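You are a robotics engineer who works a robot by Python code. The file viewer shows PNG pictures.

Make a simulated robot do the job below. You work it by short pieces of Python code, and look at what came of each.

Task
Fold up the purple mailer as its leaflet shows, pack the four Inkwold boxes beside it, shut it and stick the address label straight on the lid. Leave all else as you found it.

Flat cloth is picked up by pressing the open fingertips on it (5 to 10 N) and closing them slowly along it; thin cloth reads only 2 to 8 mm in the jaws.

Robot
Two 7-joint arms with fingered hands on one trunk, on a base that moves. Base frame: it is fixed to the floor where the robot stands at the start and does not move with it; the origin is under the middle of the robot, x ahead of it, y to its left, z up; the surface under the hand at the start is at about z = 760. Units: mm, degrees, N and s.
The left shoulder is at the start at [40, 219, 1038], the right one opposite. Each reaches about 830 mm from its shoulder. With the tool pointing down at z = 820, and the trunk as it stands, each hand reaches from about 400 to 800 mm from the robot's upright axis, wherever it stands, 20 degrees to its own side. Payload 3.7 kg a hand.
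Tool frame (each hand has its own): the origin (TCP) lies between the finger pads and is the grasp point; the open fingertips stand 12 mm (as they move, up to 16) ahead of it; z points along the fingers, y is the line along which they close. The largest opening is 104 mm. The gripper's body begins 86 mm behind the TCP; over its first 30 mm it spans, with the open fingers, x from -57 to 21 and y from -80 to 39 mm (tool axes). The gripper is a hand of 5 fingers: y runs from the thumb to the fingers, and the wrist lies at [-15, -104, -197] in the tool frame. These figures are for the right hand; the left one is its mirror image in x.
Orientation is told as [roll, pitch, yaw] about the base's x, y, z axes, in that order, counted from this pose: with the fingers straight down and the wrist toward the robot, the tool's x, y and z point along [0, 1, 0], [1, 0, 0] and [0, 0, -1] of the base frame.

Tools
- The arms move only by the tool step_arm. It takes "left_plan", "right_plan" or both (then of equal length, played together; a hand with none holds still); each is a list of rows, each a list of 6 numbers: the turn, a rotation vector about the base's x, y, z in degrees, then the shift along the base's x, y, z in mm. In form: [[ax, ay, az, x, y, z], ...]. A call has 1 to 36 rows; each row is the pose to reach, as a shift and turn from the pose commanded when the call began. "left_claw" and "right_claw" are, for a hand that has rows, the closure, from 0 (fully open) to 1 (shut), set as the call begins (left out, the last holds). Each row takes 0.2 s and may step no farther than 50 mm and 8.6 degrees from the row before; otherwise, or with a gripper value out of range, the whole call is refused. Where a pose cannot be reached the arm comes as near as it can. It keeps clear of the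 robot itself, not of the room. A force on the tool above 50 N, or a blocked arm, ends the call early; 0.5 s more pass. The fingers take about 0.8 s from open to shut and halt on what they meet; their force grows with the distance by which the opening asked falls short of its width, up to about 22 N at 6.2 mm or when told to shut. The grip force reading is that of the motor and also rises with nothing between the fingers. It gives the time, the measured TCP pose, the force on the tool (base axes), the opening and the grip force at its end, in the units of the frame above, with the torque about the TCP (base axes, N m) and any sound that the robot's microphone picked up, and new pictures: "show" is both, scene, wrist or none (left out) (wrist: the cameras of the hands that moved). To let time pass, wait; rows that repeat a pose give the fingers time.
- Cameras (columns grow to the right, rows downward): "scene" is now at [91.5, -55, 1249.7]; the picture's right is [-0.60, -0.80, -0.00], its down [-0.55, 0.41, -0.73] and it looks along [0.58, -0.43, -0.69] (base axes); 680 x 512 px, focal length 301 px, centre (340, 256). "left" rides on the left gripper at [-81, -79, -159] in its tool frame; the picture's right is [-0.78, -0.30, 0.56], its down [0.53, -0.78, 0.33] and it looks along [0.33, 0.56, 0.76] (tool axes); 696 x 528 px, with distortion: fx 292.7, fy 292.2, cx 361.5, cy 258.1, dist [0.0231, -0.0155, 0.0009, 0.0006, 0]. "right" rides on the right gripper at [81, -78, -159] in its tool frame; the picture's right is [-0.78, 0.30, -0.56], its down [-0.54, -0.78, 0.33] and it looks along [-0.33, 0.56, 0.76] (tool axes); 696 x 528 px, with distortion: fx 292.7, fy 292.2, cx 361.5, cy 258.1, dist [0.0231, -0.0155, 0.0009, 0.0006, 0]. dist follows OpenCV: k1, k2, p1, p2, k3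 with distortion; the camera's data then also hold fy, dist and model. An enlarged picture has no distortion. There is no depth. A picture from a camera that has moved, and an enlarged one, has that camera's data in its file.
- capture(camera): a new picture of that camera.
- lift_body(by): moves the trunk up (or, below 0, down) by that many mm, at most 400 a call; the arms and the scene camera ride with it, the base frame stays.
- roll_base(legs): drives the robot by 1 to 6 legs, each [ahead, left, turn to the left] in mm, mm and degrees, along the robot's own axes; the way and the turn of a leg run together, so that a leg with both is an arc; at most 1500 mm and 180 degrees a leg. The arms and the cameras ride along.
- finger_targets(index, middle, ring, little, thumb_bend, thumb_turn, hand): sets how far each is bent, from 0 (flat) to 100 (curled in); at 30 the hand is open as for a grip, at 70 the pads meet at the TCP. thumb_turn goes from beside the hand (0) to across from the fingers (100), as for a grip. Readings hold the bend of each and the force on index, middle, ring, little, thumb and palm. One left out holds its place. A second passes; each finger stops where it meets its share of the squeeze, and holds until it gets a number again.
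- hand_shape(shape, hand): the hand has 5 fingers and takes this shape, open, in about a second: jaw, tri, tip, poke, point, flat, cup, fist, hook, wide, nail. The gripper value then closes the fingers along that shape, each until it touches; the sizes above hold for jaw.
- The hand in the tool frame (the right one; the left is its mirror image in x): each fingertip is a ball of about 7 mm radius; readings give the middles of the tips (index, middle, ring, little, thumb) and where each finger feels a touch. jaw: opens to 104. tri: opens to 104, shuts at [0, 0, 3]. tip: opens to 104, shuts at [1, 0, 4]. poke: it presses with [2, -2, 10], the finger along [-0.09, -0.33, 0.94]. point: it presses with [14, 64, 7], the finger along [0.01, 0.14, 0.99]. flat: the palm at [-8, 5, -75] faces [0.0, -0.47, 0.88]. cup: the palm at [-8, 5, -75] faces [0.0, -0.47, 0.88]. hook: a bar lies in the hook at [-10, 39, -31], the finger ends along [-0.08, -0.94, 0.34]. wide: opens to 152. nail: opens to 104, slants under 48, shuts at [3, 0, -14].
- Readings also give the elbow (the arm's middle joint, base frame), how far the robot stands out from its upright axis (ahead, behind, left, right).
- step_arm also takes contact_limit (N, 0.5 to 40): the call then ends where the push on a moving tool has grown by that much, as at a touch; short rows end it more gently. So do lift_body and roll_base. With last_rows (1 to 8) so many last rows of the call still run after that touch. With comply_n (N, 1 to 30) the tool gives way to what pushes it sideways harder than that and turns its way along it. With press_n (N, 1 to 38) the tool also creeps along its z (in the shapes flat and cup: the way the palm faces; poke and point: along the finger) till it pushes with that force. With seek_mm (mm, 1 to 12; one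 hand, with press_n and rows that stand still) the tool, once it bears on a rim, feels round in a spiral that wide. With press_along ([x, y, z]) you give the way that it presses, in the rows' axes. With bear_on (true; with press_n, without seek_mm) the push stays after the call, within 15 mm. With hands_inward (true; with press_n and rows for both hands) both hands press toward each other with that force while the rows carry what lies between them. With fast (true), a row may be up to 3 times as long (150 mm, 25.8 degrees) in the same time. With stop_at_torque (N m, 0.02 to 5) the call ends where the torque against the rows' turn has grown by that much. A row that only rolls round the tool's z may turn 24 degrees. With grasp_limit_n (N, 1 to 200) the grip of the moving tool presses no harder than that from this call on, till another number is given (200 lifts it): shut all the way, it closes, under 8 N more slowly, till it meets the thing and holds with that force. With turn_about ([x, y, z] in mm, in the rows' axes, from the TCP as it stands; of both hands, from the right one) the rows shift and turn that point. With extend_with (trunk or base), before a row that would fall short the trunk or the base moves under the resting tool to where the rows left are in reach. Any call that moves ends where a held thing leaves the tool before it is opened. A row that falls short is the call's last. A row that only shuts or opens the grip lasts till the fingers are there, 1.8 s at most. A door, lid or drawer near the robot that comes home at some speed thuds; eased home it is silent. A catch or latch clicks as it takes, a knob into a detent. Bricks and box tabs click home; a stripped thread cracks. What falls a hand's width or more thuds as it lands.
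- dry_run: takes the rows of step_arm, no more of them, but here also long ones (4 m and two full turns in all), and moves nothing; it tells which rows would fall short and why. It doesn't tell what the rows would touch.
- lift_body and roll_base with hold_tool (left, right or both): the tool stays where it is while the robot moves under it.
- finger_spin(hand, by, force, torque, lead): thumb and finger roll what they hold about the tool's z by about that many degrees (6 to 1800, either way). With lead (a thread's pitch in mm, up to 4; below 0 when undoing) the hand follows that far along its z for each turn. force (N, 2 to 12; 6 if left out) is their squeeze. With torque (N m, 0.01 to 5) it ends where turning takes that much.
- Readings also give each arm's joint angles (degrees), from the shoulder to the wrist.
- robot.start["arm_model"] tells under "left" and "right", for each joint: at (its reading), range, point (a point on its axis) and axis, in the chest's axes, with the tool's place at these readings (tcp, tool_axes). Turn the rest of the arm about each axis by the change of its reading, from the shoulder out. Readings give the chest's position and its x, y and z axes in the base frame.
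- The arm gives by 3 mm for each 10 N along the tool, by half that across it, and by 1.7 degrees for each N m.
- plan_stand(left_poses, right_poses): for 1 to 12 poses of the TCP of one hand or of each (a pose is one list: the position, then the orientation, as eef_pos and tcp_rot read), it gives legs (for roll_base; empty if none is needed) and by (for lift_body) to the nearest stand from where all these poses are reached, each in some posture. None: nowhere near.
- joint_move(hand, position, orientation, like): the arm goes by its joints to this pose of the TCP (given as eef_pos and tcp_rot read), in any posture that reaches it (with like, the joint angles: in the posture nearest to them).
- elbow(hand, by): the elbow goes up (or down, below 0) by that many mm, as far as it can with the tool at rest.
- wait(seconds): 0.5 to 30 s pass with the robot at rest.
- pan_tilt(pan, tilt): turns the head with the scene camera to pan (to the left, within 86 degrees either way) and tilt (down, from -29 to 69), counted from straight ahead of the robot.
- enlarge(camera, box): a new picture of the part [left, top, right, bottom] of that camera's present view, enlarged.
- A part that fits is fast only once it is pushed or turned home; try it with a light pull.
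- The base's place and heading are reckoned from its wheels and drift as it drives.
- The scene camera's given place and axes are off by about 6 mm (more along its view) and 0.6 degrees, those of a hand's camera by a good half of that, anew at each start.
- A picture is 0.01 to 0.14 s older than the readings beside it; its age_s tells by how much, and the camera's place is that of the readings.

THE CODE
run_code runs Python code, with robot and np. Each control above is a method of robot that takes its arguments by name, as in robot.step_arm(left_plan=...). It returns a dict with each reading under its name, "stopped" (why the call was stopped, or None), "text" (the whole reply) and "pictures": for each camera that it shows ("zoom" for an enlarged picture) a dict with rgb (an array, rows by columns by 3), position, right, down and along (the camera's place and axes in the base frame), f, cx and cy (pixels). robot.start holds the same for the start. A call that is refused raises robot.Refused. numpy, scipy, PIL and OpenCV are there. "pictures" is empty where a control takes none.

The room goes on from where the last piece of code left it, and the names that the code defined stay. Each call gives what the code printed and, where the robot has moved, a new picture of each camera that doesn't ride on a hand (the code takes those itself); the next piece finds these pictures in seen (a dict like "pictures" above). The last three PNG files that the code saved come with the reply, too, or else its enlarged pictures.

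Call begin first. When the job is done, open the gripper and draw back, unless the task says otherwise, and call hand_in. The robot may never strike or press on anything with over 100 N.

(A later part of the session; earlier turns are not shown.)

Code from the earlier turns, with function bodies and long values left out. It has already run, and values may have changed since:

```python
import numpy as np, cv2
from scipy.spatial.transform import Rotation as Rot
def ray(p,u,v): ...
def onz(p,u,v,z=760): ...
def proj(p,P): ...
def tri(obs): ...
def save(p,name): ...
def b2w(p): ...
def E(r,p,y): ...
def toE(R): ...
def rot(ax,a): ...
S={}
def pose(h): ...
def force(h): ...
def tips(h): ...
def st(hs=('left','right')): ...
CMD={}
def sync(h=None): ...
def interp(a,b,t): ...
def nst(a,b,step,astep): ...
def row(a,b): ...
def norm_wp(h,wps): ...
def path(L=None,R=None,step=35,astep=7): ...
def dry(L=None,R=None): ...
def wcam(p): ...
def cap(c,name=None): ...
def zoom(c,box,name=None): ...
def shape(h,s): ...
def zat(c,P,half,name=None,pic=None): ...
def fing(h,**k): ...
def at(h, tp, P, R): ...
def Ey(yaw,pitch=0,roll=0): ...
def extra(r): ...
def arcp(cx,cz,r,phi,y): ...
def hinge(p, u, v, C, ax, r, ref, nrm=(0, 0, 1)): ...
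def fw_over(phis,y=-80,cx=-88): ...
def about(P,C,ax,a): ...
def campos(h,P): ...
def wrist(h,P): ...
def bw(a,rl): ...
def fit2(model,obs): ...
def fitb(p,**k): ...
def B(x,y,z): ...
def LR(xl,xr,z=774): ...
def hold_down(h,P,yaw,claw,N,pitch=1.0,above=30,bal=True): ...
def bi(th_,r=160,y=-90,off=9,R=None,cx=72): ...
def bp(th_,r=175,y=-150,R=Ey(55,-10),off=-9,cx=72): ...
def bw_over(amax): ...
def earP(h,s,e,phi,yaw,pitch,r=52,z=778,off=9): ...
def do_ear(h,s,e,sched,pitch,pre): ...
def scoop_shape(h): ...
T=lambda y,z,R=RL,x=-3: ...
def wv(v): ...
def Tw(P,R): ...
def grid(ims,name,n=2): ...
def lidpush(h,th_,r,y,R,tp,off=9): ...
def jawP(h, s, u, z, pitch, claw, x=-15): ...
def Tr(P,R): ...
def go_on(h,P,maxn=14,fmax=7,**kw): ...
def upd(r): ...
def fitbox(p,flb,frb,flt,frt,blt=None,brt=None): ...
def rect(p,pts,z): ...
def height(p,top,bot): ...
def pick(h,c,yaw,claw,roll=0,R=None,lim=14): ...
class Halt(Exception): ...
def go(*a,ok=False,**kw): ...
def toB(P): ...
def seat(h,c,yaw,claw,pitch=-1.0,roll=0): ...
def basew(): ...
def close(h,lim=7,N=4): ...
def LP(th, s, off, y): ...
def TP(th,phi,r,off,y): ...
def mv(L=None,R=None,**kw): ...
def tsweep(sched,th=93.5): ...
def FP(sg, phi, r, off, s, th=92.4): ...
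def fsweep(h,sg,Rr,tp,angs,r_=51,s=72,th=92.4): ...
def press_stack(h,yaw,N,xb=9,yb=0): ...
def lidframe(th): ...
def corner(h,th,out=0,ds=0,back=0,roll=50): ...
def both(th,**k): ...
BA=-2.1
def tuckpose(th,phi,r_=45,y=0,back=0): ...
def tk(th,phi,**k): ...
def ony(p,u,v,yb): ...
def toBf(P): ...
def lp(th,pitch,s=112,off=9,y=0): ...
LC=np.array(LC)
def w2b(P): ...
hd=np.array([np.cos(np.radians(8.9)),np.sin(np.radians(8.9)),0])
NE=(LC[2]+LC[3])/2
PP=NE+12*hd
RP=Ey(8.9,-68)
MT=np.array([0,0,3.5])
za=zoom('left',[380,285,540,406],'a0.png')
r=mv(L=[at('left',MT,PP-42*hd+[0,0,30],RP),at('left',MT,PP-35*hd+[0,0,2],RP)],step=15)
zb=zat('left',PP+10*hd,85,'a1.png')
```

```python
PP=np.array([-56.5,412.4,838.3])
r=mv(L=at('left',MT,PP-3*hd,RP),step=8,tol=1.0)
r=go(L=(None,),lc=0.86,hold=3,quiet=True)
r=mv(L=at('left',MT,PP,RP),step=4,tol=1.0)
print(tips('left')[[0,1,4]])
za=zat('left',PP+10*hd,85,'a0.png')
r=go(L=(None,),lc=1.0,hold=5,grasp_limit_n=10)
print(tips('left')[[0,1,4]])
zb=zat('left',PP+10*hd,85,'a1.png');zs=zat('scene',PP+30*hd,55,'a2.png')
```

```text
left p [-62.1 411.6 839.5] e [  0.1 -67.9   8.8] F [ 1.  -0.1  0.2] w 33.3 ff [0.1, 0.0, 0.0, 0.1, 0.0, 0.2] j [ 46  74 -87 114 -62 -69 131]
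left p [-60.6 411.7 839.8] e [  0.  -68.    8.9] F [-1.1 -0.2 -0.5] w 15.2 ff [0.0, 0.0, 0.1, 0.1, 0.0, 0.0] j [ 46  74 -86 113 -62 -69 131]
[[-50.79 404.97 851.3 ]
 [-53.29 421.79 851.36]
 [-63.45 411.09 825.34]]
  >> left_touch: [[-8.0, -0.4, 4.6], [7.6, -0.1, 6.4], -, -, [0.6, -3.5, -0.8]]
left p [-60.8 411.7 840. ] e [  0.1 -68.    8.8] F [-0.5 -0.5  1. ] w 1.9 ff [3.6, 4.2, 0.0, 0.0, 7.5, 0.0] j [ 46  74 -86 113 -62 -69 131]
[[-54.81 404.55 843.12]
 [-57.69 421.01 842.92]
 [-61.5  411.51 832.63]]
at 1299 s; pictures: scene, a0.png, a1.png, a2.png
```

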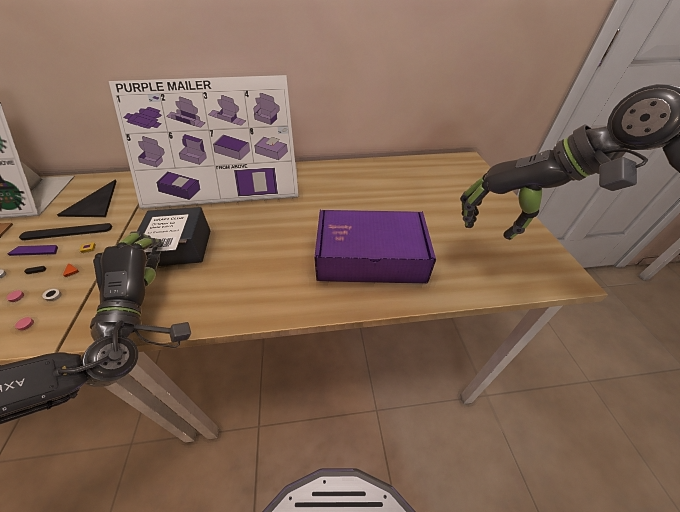

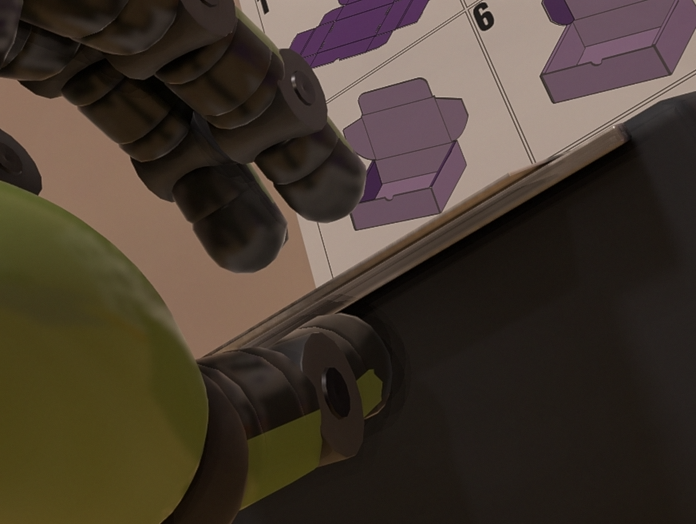

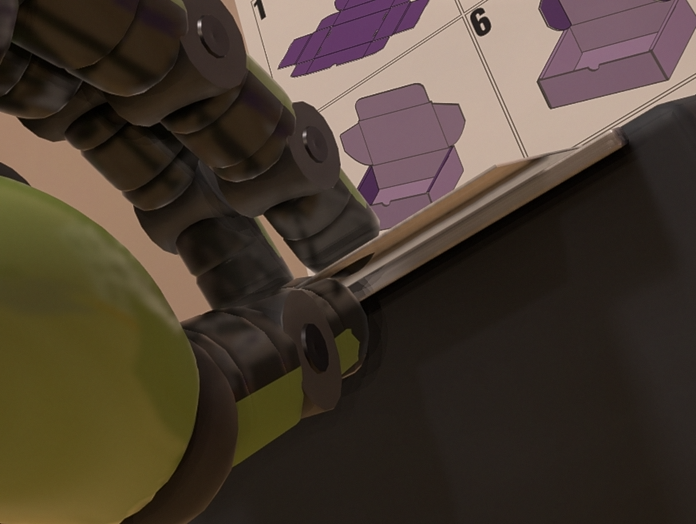

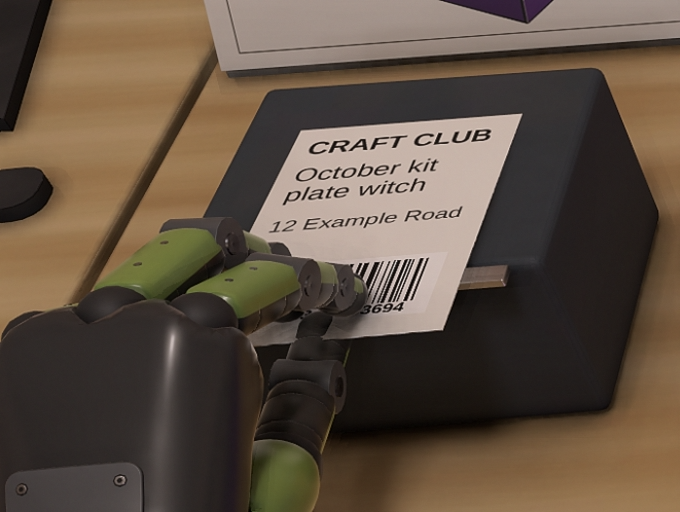

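```python
for b,u in [(3,1.5),(7,4),(13,8)]:
    r=go(L=at('left',MT,PP-b*hd+[0,0,u],RP),step=2,quiet=True,hold=2)
    print(b,u,force('left').round(1),S['left_finger forces'],S['left_gripper_width'],S.get('left_touch'))
zb=zat('left',PP+30*hd,110,'a1.png');zs=zat('scene',PP+30*hd,55,'a2.png')
```

```text
3 1.5 [0.2 0.7 0.4] [3.6, 4.3, 0.0, 0.0, 7.2, 0.1] 2.3 [[-7.8, -0.2, 5.0], [8.5, -0.2, 6.4], None, None, [-0.1, -2.3, -0.7]]
7 4 [0.2 0.7 1. ] [3.2, 4.1, 0.1, 0.0, 7.1, 0.0] 1.8 [[-8.5, -0.2, 5.2], [8.7, -0.6, 5.7], None, None, [0.4, -2.5, -0.3]]
13 8 [ 0.2 -0.5 -0.3] [3.3, 3.8, 0.0, 0.0, 6.9, 0.0] 1.8 [[-7.6, 0.2, 5.6], [9.1, -0.7, 3.9], None, None, [-0.3, -2.0, 0.2]]
at 1303 s; pictures: scene, a1.png, a2.png
```

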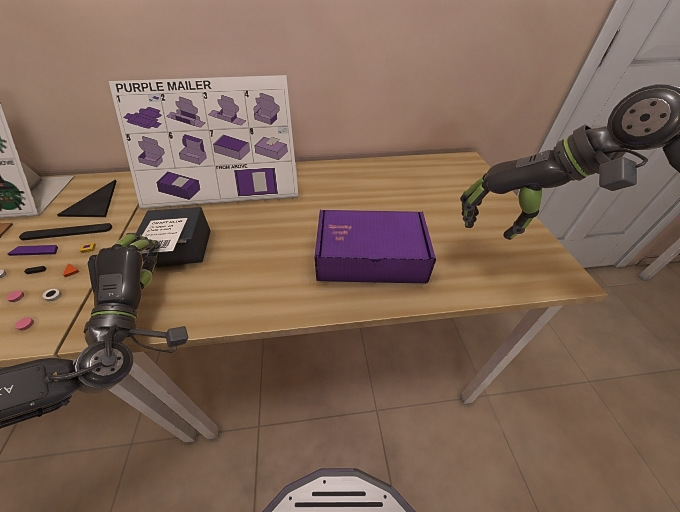

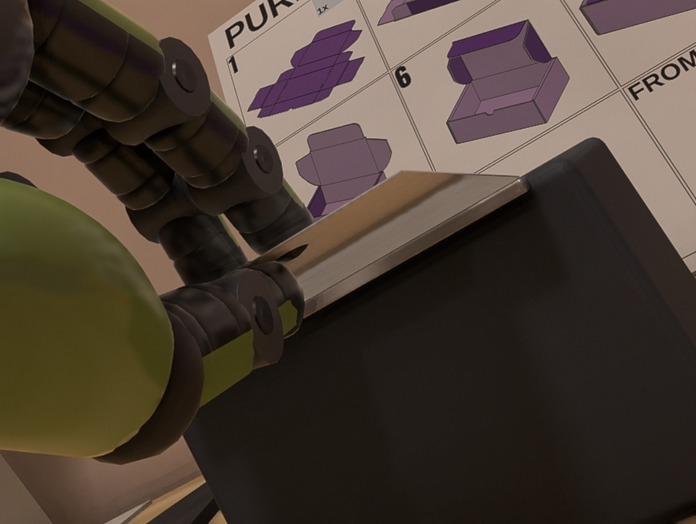

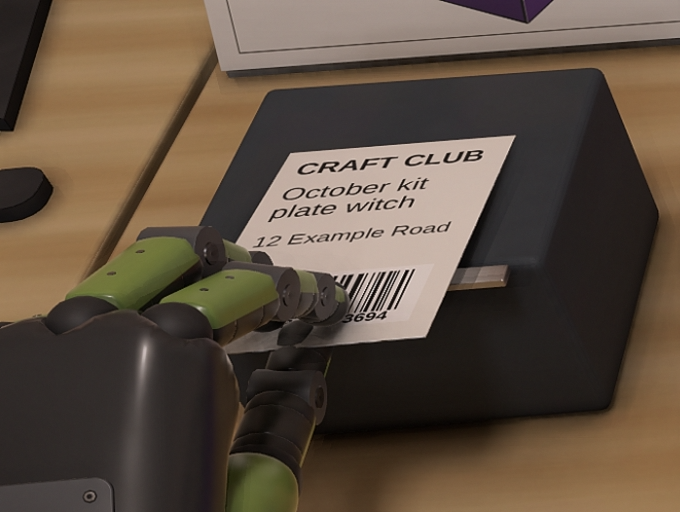

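```python
r=go(L=[at('left',MT,PP-20*hd+[0,0,30],Ey(8.9,-72)),at('left',MT,PP-22*hd+[0,0,90],Ey(8.9,-82))],step=7,astep=2)
zb=cap('left','a1.png');zs=zat('scene',PP+20*hd+[0,0,80],70,'a2.png')
```

```text
>> left_touch: [[-8.1, -0.8, 2.6], [8.9, -1.7, 3.1], -, -, [-0.4, -1.2, 1.4]]
left p [-83.1 408.6 929.9] e [  0.1 -82.    8.8] F [ 0.3 -0.4  0. ] w 1.7 ff [3.5, 3.2, 0.1, 0.0, 6.8, 0.0] j [ 46  78 -82 120 -70 -76 131]
at 1306 s; pictures: scene, a1.png, a2.png
```

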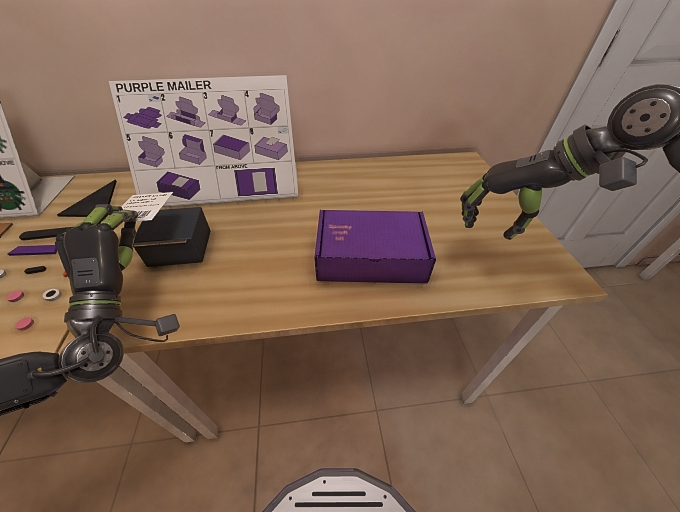

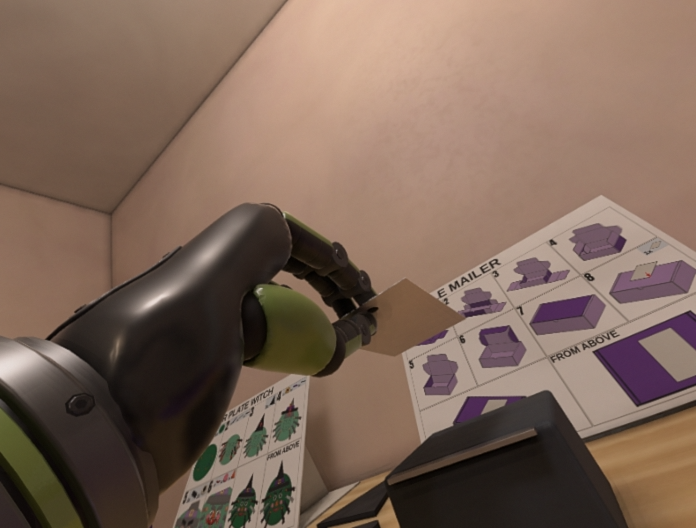

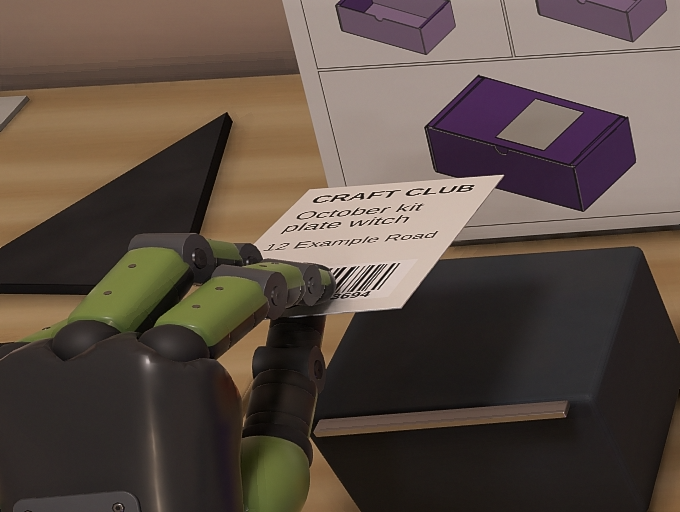

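```python
r=mv(R=([50,-230,930],Ey(78,0)),quiet=True)
r=go(L=[at('left',MT,[-70,250,935],Ey(5,-82)),at('left',MT,B(-48,-20,930),Ey(BA,-82))],step=16,astep=2)
r=mv(L=at('left',MT,B(-48,-20,925),Ey(BA,-82)),step=8)
zr=cap('right','a2.png');zl=zoom('left',[320,240,520,392],'a1.png');zs=zat('scene',B(0,-10,860),80,'a0.png')
```

```text
>> left_touch: [[-7.9, -0.3, 2.9], [9.7, -0.7, 3.1], -, -, [0.2, -0.8, 1.9]]
left p [-51.3 -38.6 927.8] e [  2.1 -81.8  -4.1] F [-1.3 -0.2 -0.9] w 2.5 ff [3.6, 3.5, 0.0, 0.2, 7.0, 0.0] j [ 52   6 -87  98 -67 -85  89]
left p [-50.4 -37.6 926.2] e [ -0.8 -81.7  -1.8] F [-0.2 -0.4  0.1] w 2.5 ff [3.7, 3.4, 0.0, 0.1, 7.1, 0.1] j [ 51   7 -87  97 -67 -84  90]
at 1317 s; pictures: scene, a2.png, a1.png, a0.png
```

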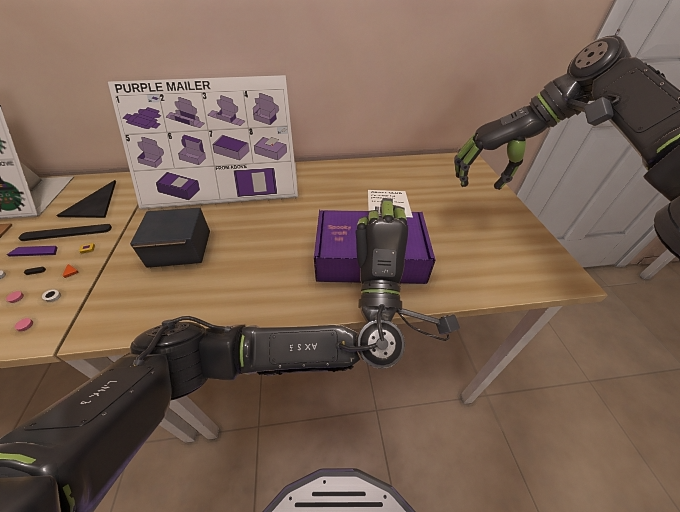

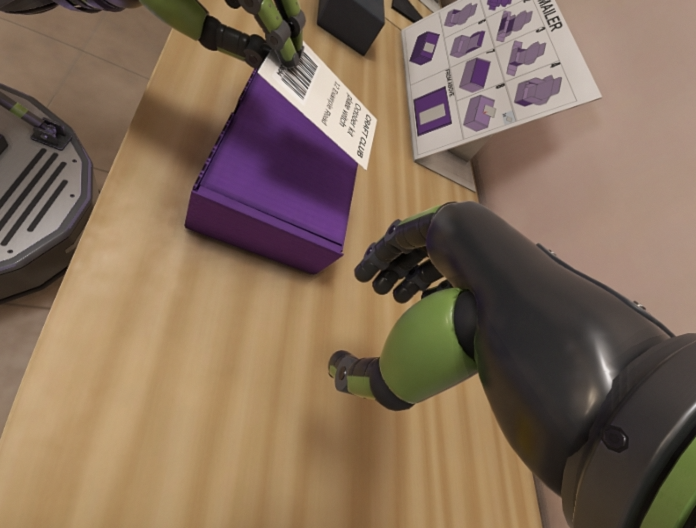

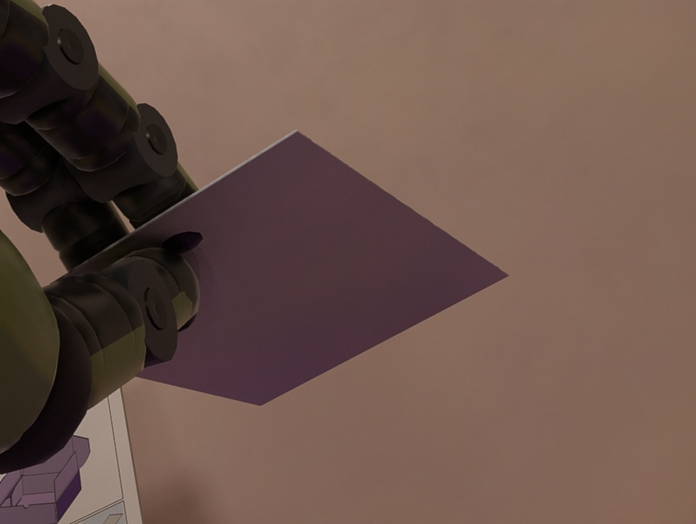

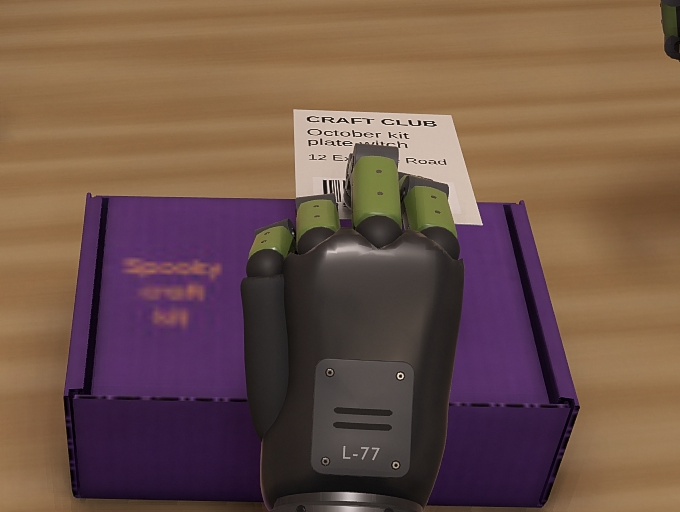

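```python
zr2=zoom('right',[150,10,450,290],'a2.png')
print(zr2['rgb'].shape)
```

```text
(524, 696, 3)
at 1317 s; pictures: a2.png
```

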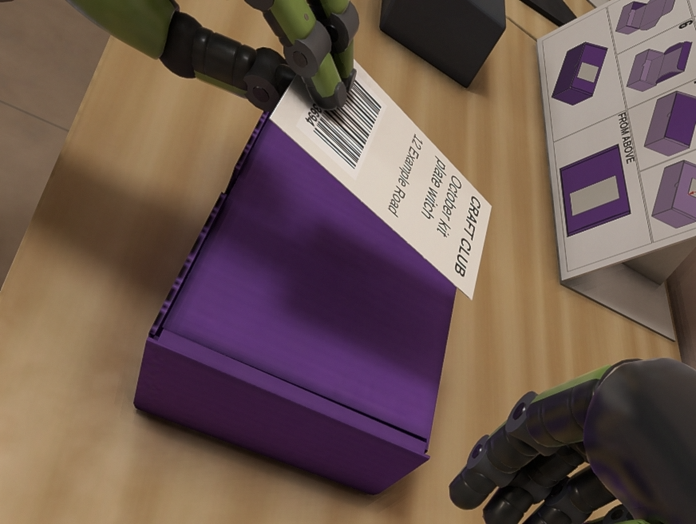

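```python
Q={}
for k,a,b,c in [('FL',(293,109),(492,208),(260,405)),('FR',(452,114),(471,299),(508,275)),('NR',(482,224),(269,118),(297,131))]:
    P,e=tri([(zs,*a),(zr2,*b)]);P2,e2=tri([(zl,*c),(zr2,*b)]);Q[k]=P;print(k,toB(P),np.round(e,1),toB(P2),np.round(e2,1))
for k,a,b in [('box BR',(524,200),(430,457)),('box FR',(579,406),(149,338)),('box FRb',(548,506),(135,405))]:
    P,e=tri([(zs,*a),(zr2,*b)]);Q[k]=P;print(k,toB(P),np.round(e,1))
hdg=lambda a,b:np.degrees(np.arctan2(b[1]-a[1],b[0]-a[0]))
print('label side',hdg(Q['NR'],Q['FR']),'label end',hdg(Q['FR'],Q['FL'])-90,'box side',hdg(Q['box FR'],Q['box BR']),np.linalg.norm(Q['NR']-Q['FR']),np.linalg.norm(Q['FL']-Q['FR']))
bb=[onz(zs,*uv,836) for uv in [(87,193),(524,200),(579,406),(64,393)]];print([toB(b) for b in bb],hdg(bb[1],bb[0])-90,hdg(bb[2],bb[3])-90)
print(toB(tips('left')[4]),toB(tips('left')[0]),toB(tips('left')[1]))
```

```text
FL [ 51.7  15.  906.3] [1.5 1.5] [ 51.3  16.8 904.2] [0.5 0.5]
FR [ 50.6 -60.7 906.9] [1.8 1.8] [ 50.  -60.2 904.9] [0.3 0.3]
NR [-62.3 -59.9 929.9] [2.8 2.8] [-64.2 -59.1 926.2] [0.2 0.2]
box BR [  80.5 -112.8  835. ] [2.1 2.1]
box FR [ -72.  -118.9  837. ] [3.4 3.4]
box FRb [ -71.5 -120.2  765.4] [3.3 3.3]
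label side -2.492350915643759 label end -2.8960235343775764 box side 0.19730768400557472 115.24072373748211 75.67208217748505
[array([ 74.2, 120.8, 836. ]), array([  82. , -111.8,  836. ]), array([ -67.8, -117.3,  836. ]), array([-73.7, 115. , 836. ])] -0.17975854601877472 -0.6525834064466949
[-49.6 -20.5 920. ] [-47.1 -28.2 930.9] [-47.5 -11.9 930.7]
at 1317 s; pictures: none, as the robot has not moved
```

```python
p,Rl=pose('left')
FEt=Rl.T@(B(51,-22.3,905.3)-p);print(FEt)
BC=B(3.5,0.3,0)[:2];BA=-0.2
Rlab=rot('z',2.4)@rot(Rl@np.array([1,0,0]),0)@Rl
Rlab=rot([0,1,0],6.2)@Rlab;print(toE(Rlab))
r=mv(L=[at('left',FEt,B(58,-19.5,880),Rlab),at('left',FEt,B(58,-19.5,849),Rlab)],step=8,astep=2,tol=1.0)
shape('right','tip');r=go(R=(None,),rc=0.7,hold=3,quiet=True);print(S['right_fingertips'])
dry(R=[(B(50,-120,900),E(0,0,0)@np.eye(3) if False else Ey(88,0)),(B(49,-19.5,850),Ey(88,0))])
r=mv(R=(B(50,-150,900),Ey(85,0)),quiet=True)
zr2=zat('right',B(0,-20,845),150,'a2.png');zl=zoom('left',[320,240,560,422],'a1.png');zs=zat('scene',B(0,-10,840),72,'a0.png')
```

```text
[ -1.43  -5.92 104.2 ]
[ -0.54 -75.5    0.35]
left p [-36.5 -36.6 880.2] e [ -0.6 -75.6   0.4] F [ 0.6 -0.4 -0.5] w 2.5 ff [3.7, 3.3, 0.0, 0.1, 7.1, 0.1] j [ 48   5 -86  92 -64 -84  91]
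[[0.2, 22.0, 3.6], [-9.6, -4.1, -47.3], [-24.6, -6.8, -55.9], [-37.1, -8.3, -62.0], [0.3, -24.4, 3.0]]
every row is in reach
right fingertips at the last pose, as now bent (base frame): [[456.0, -562.0, 847.0], [449.0, -588.0, 898.0], [460.0, -600.0, 907.0], [469.0, -607.0, 913.0], [430.0, -600.0, 848.0]]
at 1325 s; pictures: scene, a2.png, a1.png, a0.png
```

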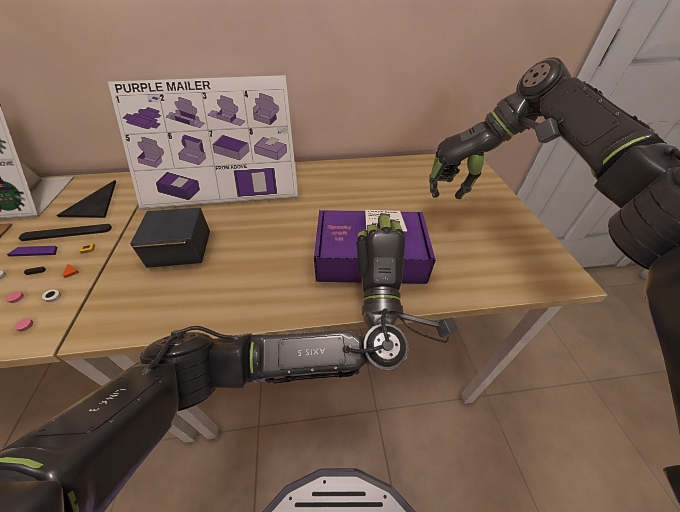

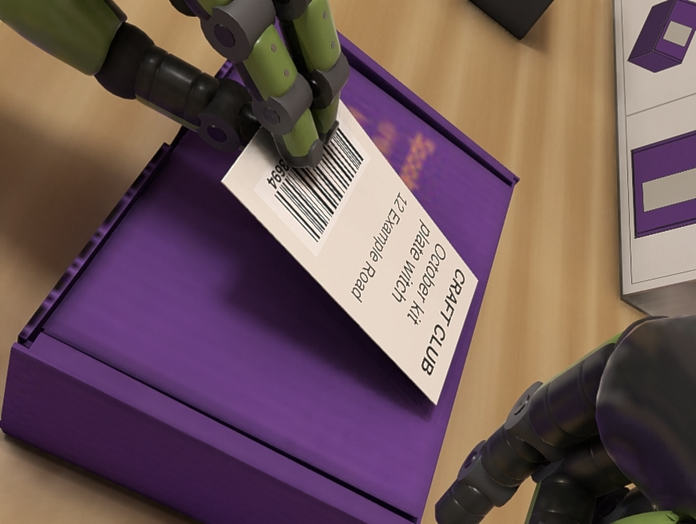

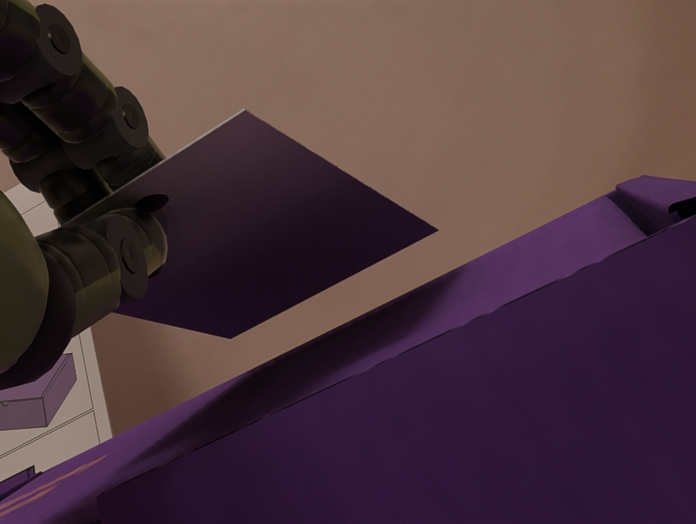

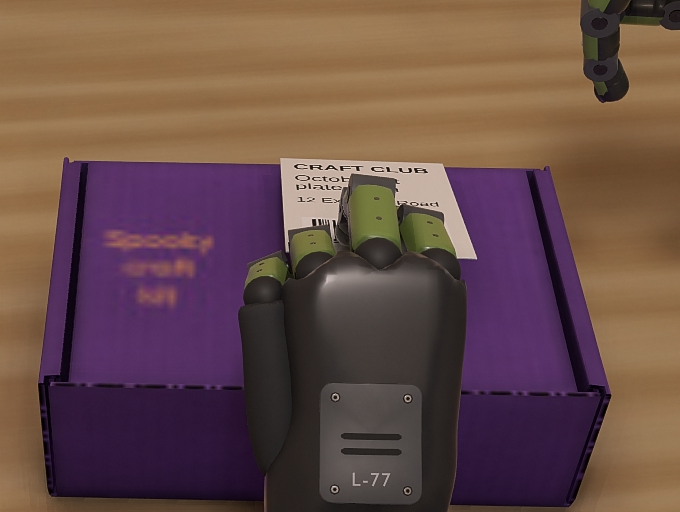

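```python
Q={}
for k,a,b,c in [('FL',(280,157),(478,279),(230,338)),('FR',(442,163),(436,404),(438,230)),('NR',(477,259),(222,181),(245,109))]:
    P,e=tri([(zs,*a),(zr2,*b)]);P2,e2=tri([(zl,*c),(zr2,*b)]);Q[k]=P;Q[k+'2']=P2;print(k,toB(P),np.round(e,1),toB(P2),np.round(e2,1))
for k,a,b in [('BL',(66,157),(519,181)),('bFR',(610,395),(12,345))]:
    P,e=tri([(zs,*a),(zr2,*b)]);Q[k]=P;print(k,toB(P),np.round(e,1))
print('label side',hdg(Q['NR'],Q['FR']),hdg(Q['NR2'],Q['FR2']),'end',hdg(Q['FR'],Q['FL'])-90,hdg(Q['FR2'],Q['FL2'])-90)
bb=[onz(zs,*uv,836) for uv in [(66,157),(549,166),(610,395),(38,377)]];print([toB(b) for b in bb],hdg(bb[1],bb[0])-90,hdg(bb[2],bb[3])-90,hdg(bb[2],bb[1]),hdg(bb[3],bb[0]))
e=[onz(zr2,*uv,836) for uv in [(507,190),(420,517),(12,345),(400,522)]];print([toB(b) for b in e],hdg(e[1],e[0])-90,hdg(e[2],e[3]))
```

```text
FL [ 58.6  14.9 849.3] [1.4 1.4] [ 58.4  17.  847. ] [0.9 0.9]
FR [ 57.6 -60.7 847.9] [1.7 1.7] [ 56.5 -60.3 847.2] [1.2 1.2]
NR [-52.5 -57.7 885.2] [2.3 2.3] [-54.4 -56.6 882.7] [0.9 0.9]
BL [ 71.4 116.3 837.4] [1.5 1.5]
bFR [ -79.2 -117.   836.8] [3.5 3.5]
label side -1.75585394347751 -2.0995510042753134 end -1.0085403195721057 -1.631961590473722
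[array([ 75.4, 117.2, 836. ]), array([  74.5, -114.5,  836. ]), array([ -75.5, -115. ,  836. ]), array([-71.7, 117.6, 836. ])] -0.4242334256596081 -1.1479115085375469 -0.013378345647562013 -0.3732980448863496
[array([ 65. , 102.2, 836. ]), array([  69.2, -106.4,  836. ]), array([ -81.2, -119.7,  836. ]), array([  61.4, -112.5,  836. ])] 0.9549874766570952 2.707330374393336
at 1325 s; pictures: none, as the robot has not moved
```

```python
Rlab=rot('z',1.15)@pose('left')[1]
p,Rl=pose('left');fe=p+Rl@FEt;print(toB(fe))
tg=fe+[-3,2.2,0];tg[2]=843
r=mv(L=at('left',FEt,tg,Rlab),step=3,astep=1,tol=0.8)
zr2=zat('right',B(0,-20,845),150,'a2.png');zl=zoom('left',[320,240,560,422],'a1.png');zs=zat('scene',B(0,-10,840),72,'a0.png')
```

```text
[ 58.1 -18.8 848.8]
left p [-37.1 -35.9 873.8] e [  0.2 -75.9   1.4] F [-0.3 -0.6  0.9] w 0.2 ff [3.6, 3.8, 0.0, 0.0, 7.3, 0.0] j [ 48   4 -86  90 -65 -86  92]
at 1327 s; pictures: scene, a2.png, a1.png, a0.png
```

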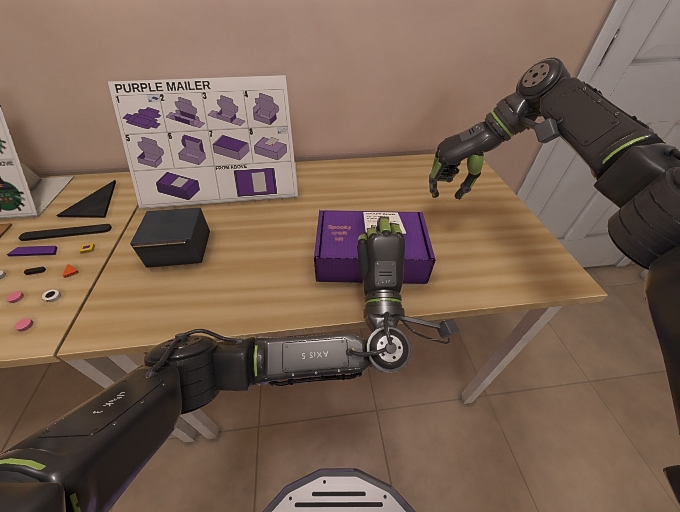

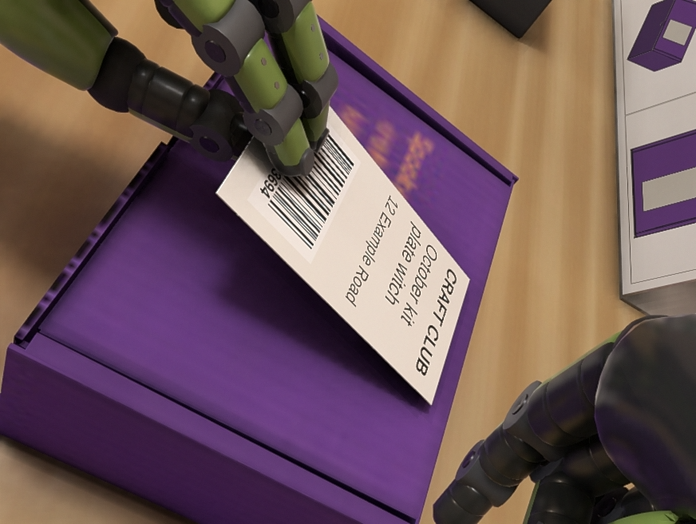

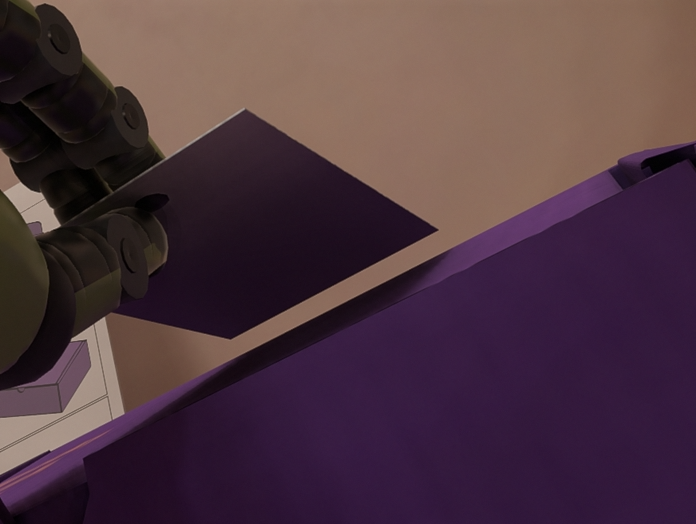

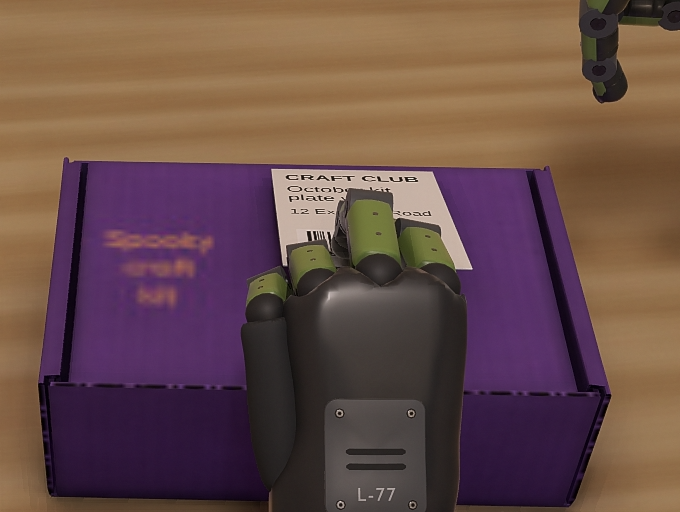

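```python
r=go(L=(CMD['left'][0]+[0,0,-6.3],None),step=2,quiet=True,hold=1);st('left')
zl=zoom('left',[320,240,560,422],'a1.png')
r=go(R=(None,),rc=0.72,hold=2,quiet=True)
TR=(np.array(S['right_fingertips'][0])+np.array(S['right_fingertips'][4]))/2;print(S['right_fingertips'])
Rpin=Ey(90+BA,-0.5)
r=mv(R=[at('right',TR,B(48,-100,880),Rpin),at('right',TR,B(46,-19.5,872),Rpin),at('right',TR,B(46,-19.5,858),Rpin)],step=12,tol=1.0)
print([toB(t) for t in tips('right')[[0,4]]])
zr2=zat('right',B(10,-20,845),170,'a2.png');zs=zat('scene',B(0,-10,840),72,'a0.png');zl2=zoom('left',[320,200,600,412],'a1.png')
```

```text
left p [-38.7 -37.5 868.6] e [ -0.1 -76.    1.7] F [-0.5 -0.5 -0.5] w 0.2 ff [3.5, 3.7, 0.0, 0.0, 7.4, 0.0] j [ 47   4 -87  90 -66 -85  92]
[[0.2, 22.0, 3.6], [-9.6, -4.1, -47.3], [-25.0, -7.1, -54.9], [-37.2, -8.0, -61.1], [-0.1, -22.5, 2.0]]
right p [ 49.8 -38.4 860.6] e [ 0.2 -0.6 90.1] F [ 0.6 -0.6 -0.4] w 27.7 ff [0.1, 0.0, 0.0, 0.0, 0.0, 0.0] j [ 90  15 -85  35 121 -79 -71]
[array([ 44.6,   3.1, 857.2]), array([ 45.1, -41.4, 858.4])]
at 1334 s; pictures: scene, a2.png, a0.png, a1.png
```

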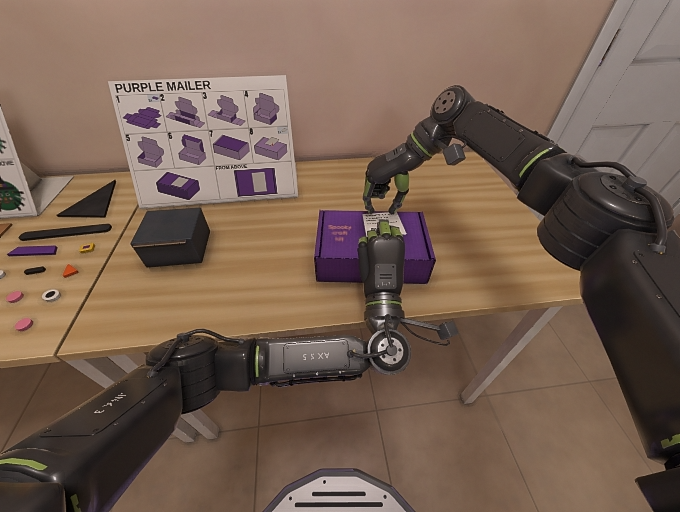

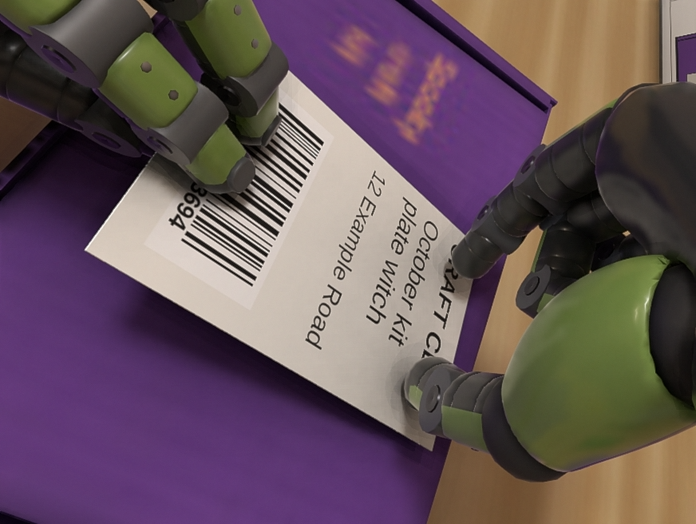

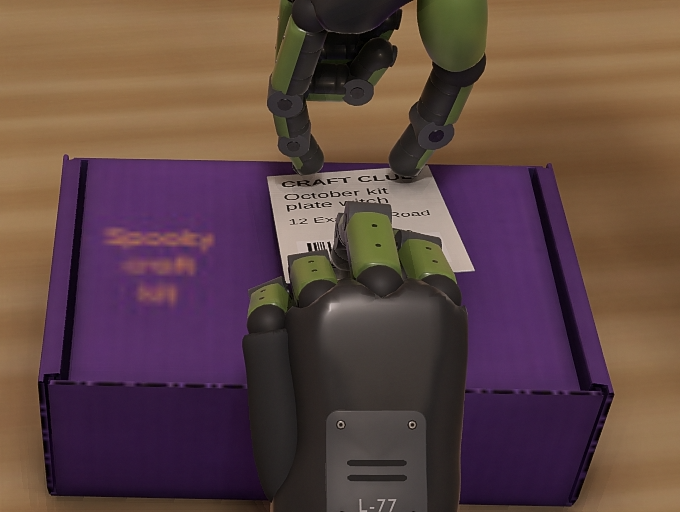

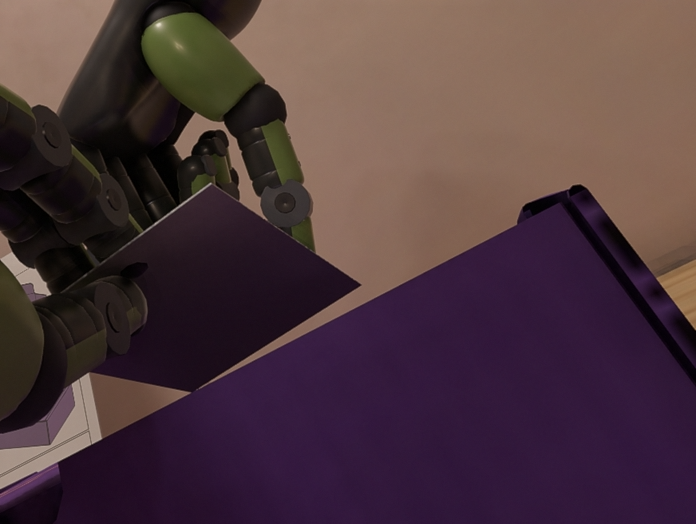

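```python
st();print(S['left_fingertips'],S.get('left_touch'),S['chest position'])
save(zl,'a0.png');zl3=zoom('left',[320,240,560,422],'a1.png')
for k,a,b,c in [('FL',(267,176),None,(195,391)),('FR',(430,165),(432,451),(361,285)),('NR',(475,270),(85,250),(211,183))]:
    if b: 
        P,e=tri([(zs,*a),(zr2,*b)]);P2,e2=tri([(zl2,*c),(zr2,*b)]);print(k,toB(P),np.round(e,1),toB(P2),np.round(e2,1))
    P,e=tri([(zs,*a),(zl2,*c)]);print(k,toB(P),np.round(e,1))
```

```text
left p [-38.7 -37.  868.4] e [  0.  -76.    1.6] F [-0.3 -0.8 -1. ] w 0.1 ff [3.3, 4.0, 0.2, 0.0, 7.2, 0.1] j [ 48   4 -87  90 -65 -86  93]
right p [ 49.8 -38.4 860.6] e [ 0.2 -0.6 90.1] F [ 0.6 -0.6 -0.4] w 27.7 ff [0.1, 0.0, 0.0, 0.0, 0.0, 0.0] j [ 90  15 -85  35 121 -79 -71]
[[-8.1, 5.6, 4.1], [8.5, 3.5, 4.8], [25.0, -3.6, -66.0], [37.1, -4.5, -70.8], [-0.4, -6.2, 1.9]] [[-7.8, 0.0, 2.8], [9.5, -1.3, 3.0], None, None, [0.0, -1.2, 2.4]] [-44.9, -185.5, 1045.7]
FL [ 59.5  22.1 836.4] [1.2 1.2]
FR [ 64.3 -56.7 840. ] [2. 2.] [ 61.7 -55.9 841.5] [2.9 2.9]
FR [ 62.7 -53.7 842.3] [1.1 1.1]
NR [-48.8 -59.4 875.6] [3.1 3.1] [-51.3 -59.  872.3] [2.5 2.5]
NR [-46.6 -56.  874.9] [1. 1.]
at 1334 s; pictures: a0.png, a1.png
```

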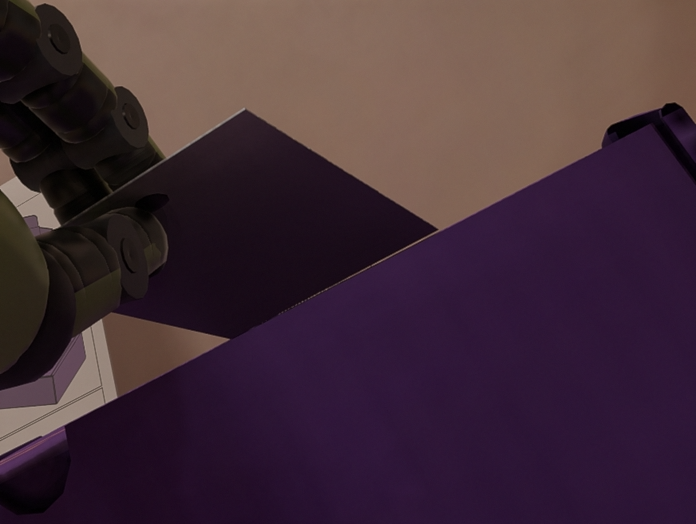

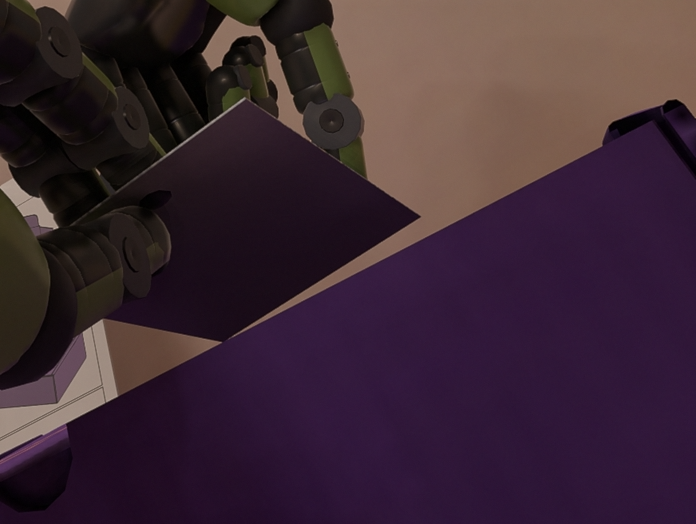

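```python
bb=[onz(zs,*uv,836) for uv in [(66,155),(552,164),(613,394),(39,375)]];print([toB(b) for b in bb])
print('FL scene',toB(onz(zs,267,176,835.5)),'FR scene',toB(onz(zs,430,165,841)),'NR',toB(onz(zs,475,270,873)))
print('right cam: BL',toB(onz(zr2,556,103,836)),'hinge',toB(onz(zr2,545,125,836)),toB(onz(zr2,428,522,836)),'FR',toB(onz(zr2,432,451,841)),'NR',toB(onz(zr2,85,250,873)),'left side',toB(onz(zr2,290,72,868)),toB(onz(zr2,455,226,838)))
# label pose from the left camera alone (PnP with known size)
def pnp(p,uv,obj):
    K=np.array([[p['f'],0,p['cx']],[0,p['f'],p['cy']],[0,0,1.]])
    Rc=np.array([p['right'],p['down'],p['along']])
    from scipy.optimize import least_squares
    def res(x):
        Rm=Rot.from_euler('xyz',x[3:],degrees=True).as_matrix();P=np.array(obj)@Rm.T+x[:3]
        c=(P-p['position'])@Rc.T
        return (c[:,:2]/c[:,2:]*p['f']+[p['cx'],p['cy']]-np.array(uv)).ravel()
    s=least_squares(res,np.r_[B(0,-20,855),0,17,0]);return toB(s.x[:3]),s.x[3:].round(1),np.abs(s.fun).max().round(2)
obj=[(57.6,37.8,0),(57.6,-37.8,0),(-57.6,-37.8,0)]
print('before',pnp(zl,[(231,339),(438,230),(245,109)],obj))
print('now',pnp(zl3,[(224,342),(420,216),(245,98)],obj))
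```

```text
[array([ 74.7, 117.1, 836. ]), array([  74.1, -114.6,  836. ]), array([ -75.7, -114.9,  836. ]), array([-71.5, 117.2, 836. ])]
FL scene [ 61.9  21.1 835.5] FR scene [ 65.2 -55.2 841. ] NR [-43.9 -57.6 873. ]
right cam: BL [ 71.1 115.4 836. ] hinge [ 68.9  98.  836. ] [ 71.4 -76.8 836. ] FR [ 62.3 -58.6 841. ] NR [-50.3 -61.7 873. ] left side [-37.6  12.3 868. ] [ 43.1  19.8 838. ]
before (array([ -1.7, -19.7, 852.9]), array([-0.4, 17.1, -0.2]), np.float64(0.0))
now (array([ -0.3, -17.9, 854.1]), array([-4.9, 15.4,  1.5]), np.float64(0.0))
at 1334 s; pictures: none, as the robot has not moved
```

```python
def labelfix(cur,ang,tgt,tang):
    p,Rl=pose('left');Rn=Rot.from_euler('xyz',ang,degrees=True).as_matrix();Rt=Rot.from_euler('xyz',tang,degrees=True).as_matrix()
    D=Rt@Rn.T;return (B(*tgt)+D@(p-B(*cur)),D@Rl)
sync('left')
Pfix=labelfix((-0.3,-17.9,854.1),(-4.9,15.4,1.5),(-5,-19.3,853.6+3.5),(-0.4,17.1,-0.3))
r=mv(L=[(pose('left')[0]+[0,0,4],None),Pfix],step=2,astep=1,tol=0.8)
print(S['left_fingertips'])
zl3=zoom('left',[320,240,560,422],'a1.png');zs=zat('scene',B(0,-10,840),72,'a0.png')
```

```text
left p [-43.4 -38.4 873.2] e [ 15.8 -73.9 -16.6] F [0.5 0.4 0.2] w 0.1 ff [3.6, 3.8, 0.0, 0.1, 7.5, 0.0] j [ 49   6 -88  94 -63 -83  88]
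[[-7.8, 4.1, 3.2], [9.0, 2.8, 2.8], [25.0, -3.6, -66.0], [37.1, -4.5, -70.8], [0.4, -6.7, 2.0]]
at 1337 s; pictures: scene, a1.png, a0.png
```

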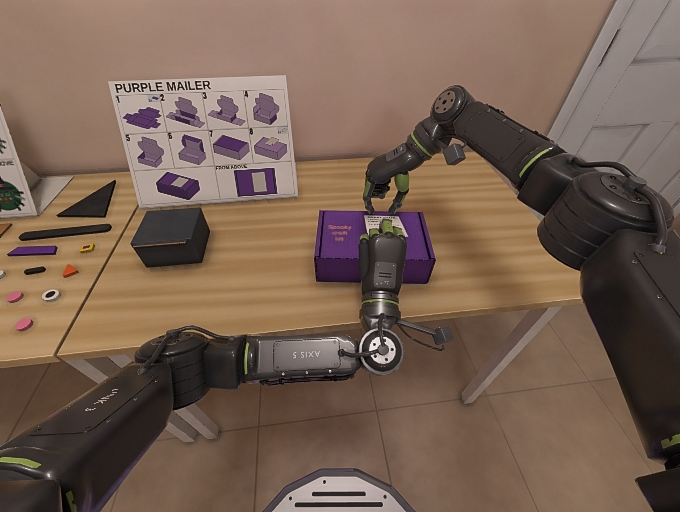

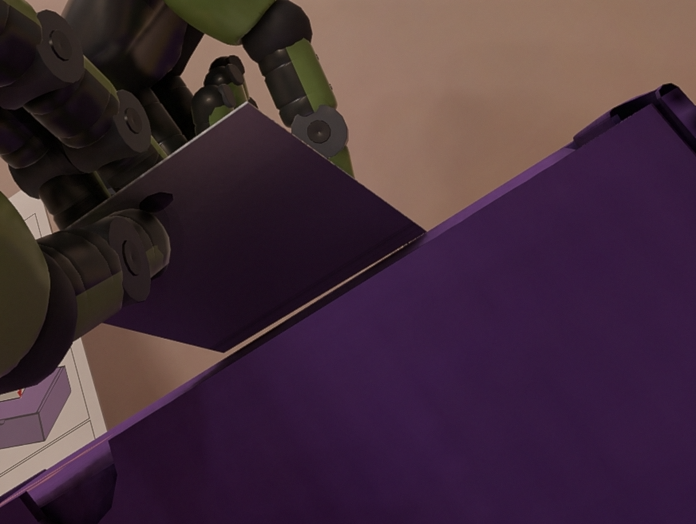

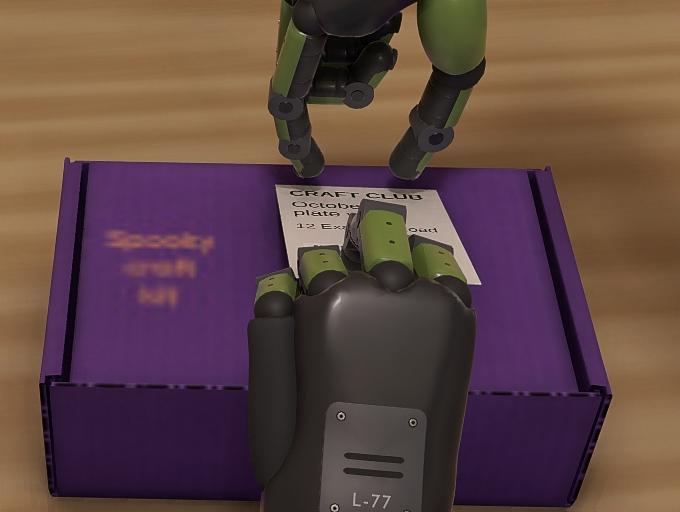

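```python
cur=pnp(zl3,[(224,352),(427,232),(248,102)],obj);print(cur)
c,a,_=cur;Rm=Rot.from_euler('xyz',a,degrees=True).as_matrix()
print([toB(B(*c)+Rm@np.array(o)) for o in obj])
print('scene',toB(onz(zs,275,184,837.5)),toB(onz(zs,437,190,836)),[toB(onz(zs,*uv,836)) for uv in [(66,157),(549,166),(610,395),(38,377)]])
```

```text
(array([ -7.6, -21.9, 854.9]), array([ 1.3, 18.8,  0.5]), np.float64(0.0))
[array([ 46.7,  16.6, 837.1]), array([ 47.1, -59. , 835.5]), array([-61.9, -60.4, 872.7])]
scene [ 55.5  17.6 837.5] [ 54.9 -58.5 836. ] [array([ 75.4, 117.7, 836. ]), array([  74.7, -114. ,  836. ]), array([ -75.4, -114.5,  836. ]), array([-71.7, 118.1, 836. ])]
at 1337 s; pictures: none, as the robot has not moved
```

```python
sync('left')
Pfix=labelfix(c,a,(c[0]+1.5,c[1]+2.3,c[2]-0.3),(0,18.8,-0.25))
r=go(L=Pfix,step=1.5,astep=1,quiet=True,hold=1);st('left')
zl3=zoom('left',[320,240,560,422],'a1.png');zs=zat('scene',B(0,-10,840),72,'a0.png');zr2=zat('right',B(10,-20,845),170,'a2.png')
```

```text
left p [-42.4 -36.2 871.1] e [ 10.9 -74.1 -12.3] F [-0.1  0.4 -0.6] w 0.1 ff [3.6, 3.8, 0.1, 0.0, 7.4, 0.0] j [ 48   7 -87  94 -63 -82  89]
at 1338 s; pictures: scene, a1.png, a0.png, a2.png
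```

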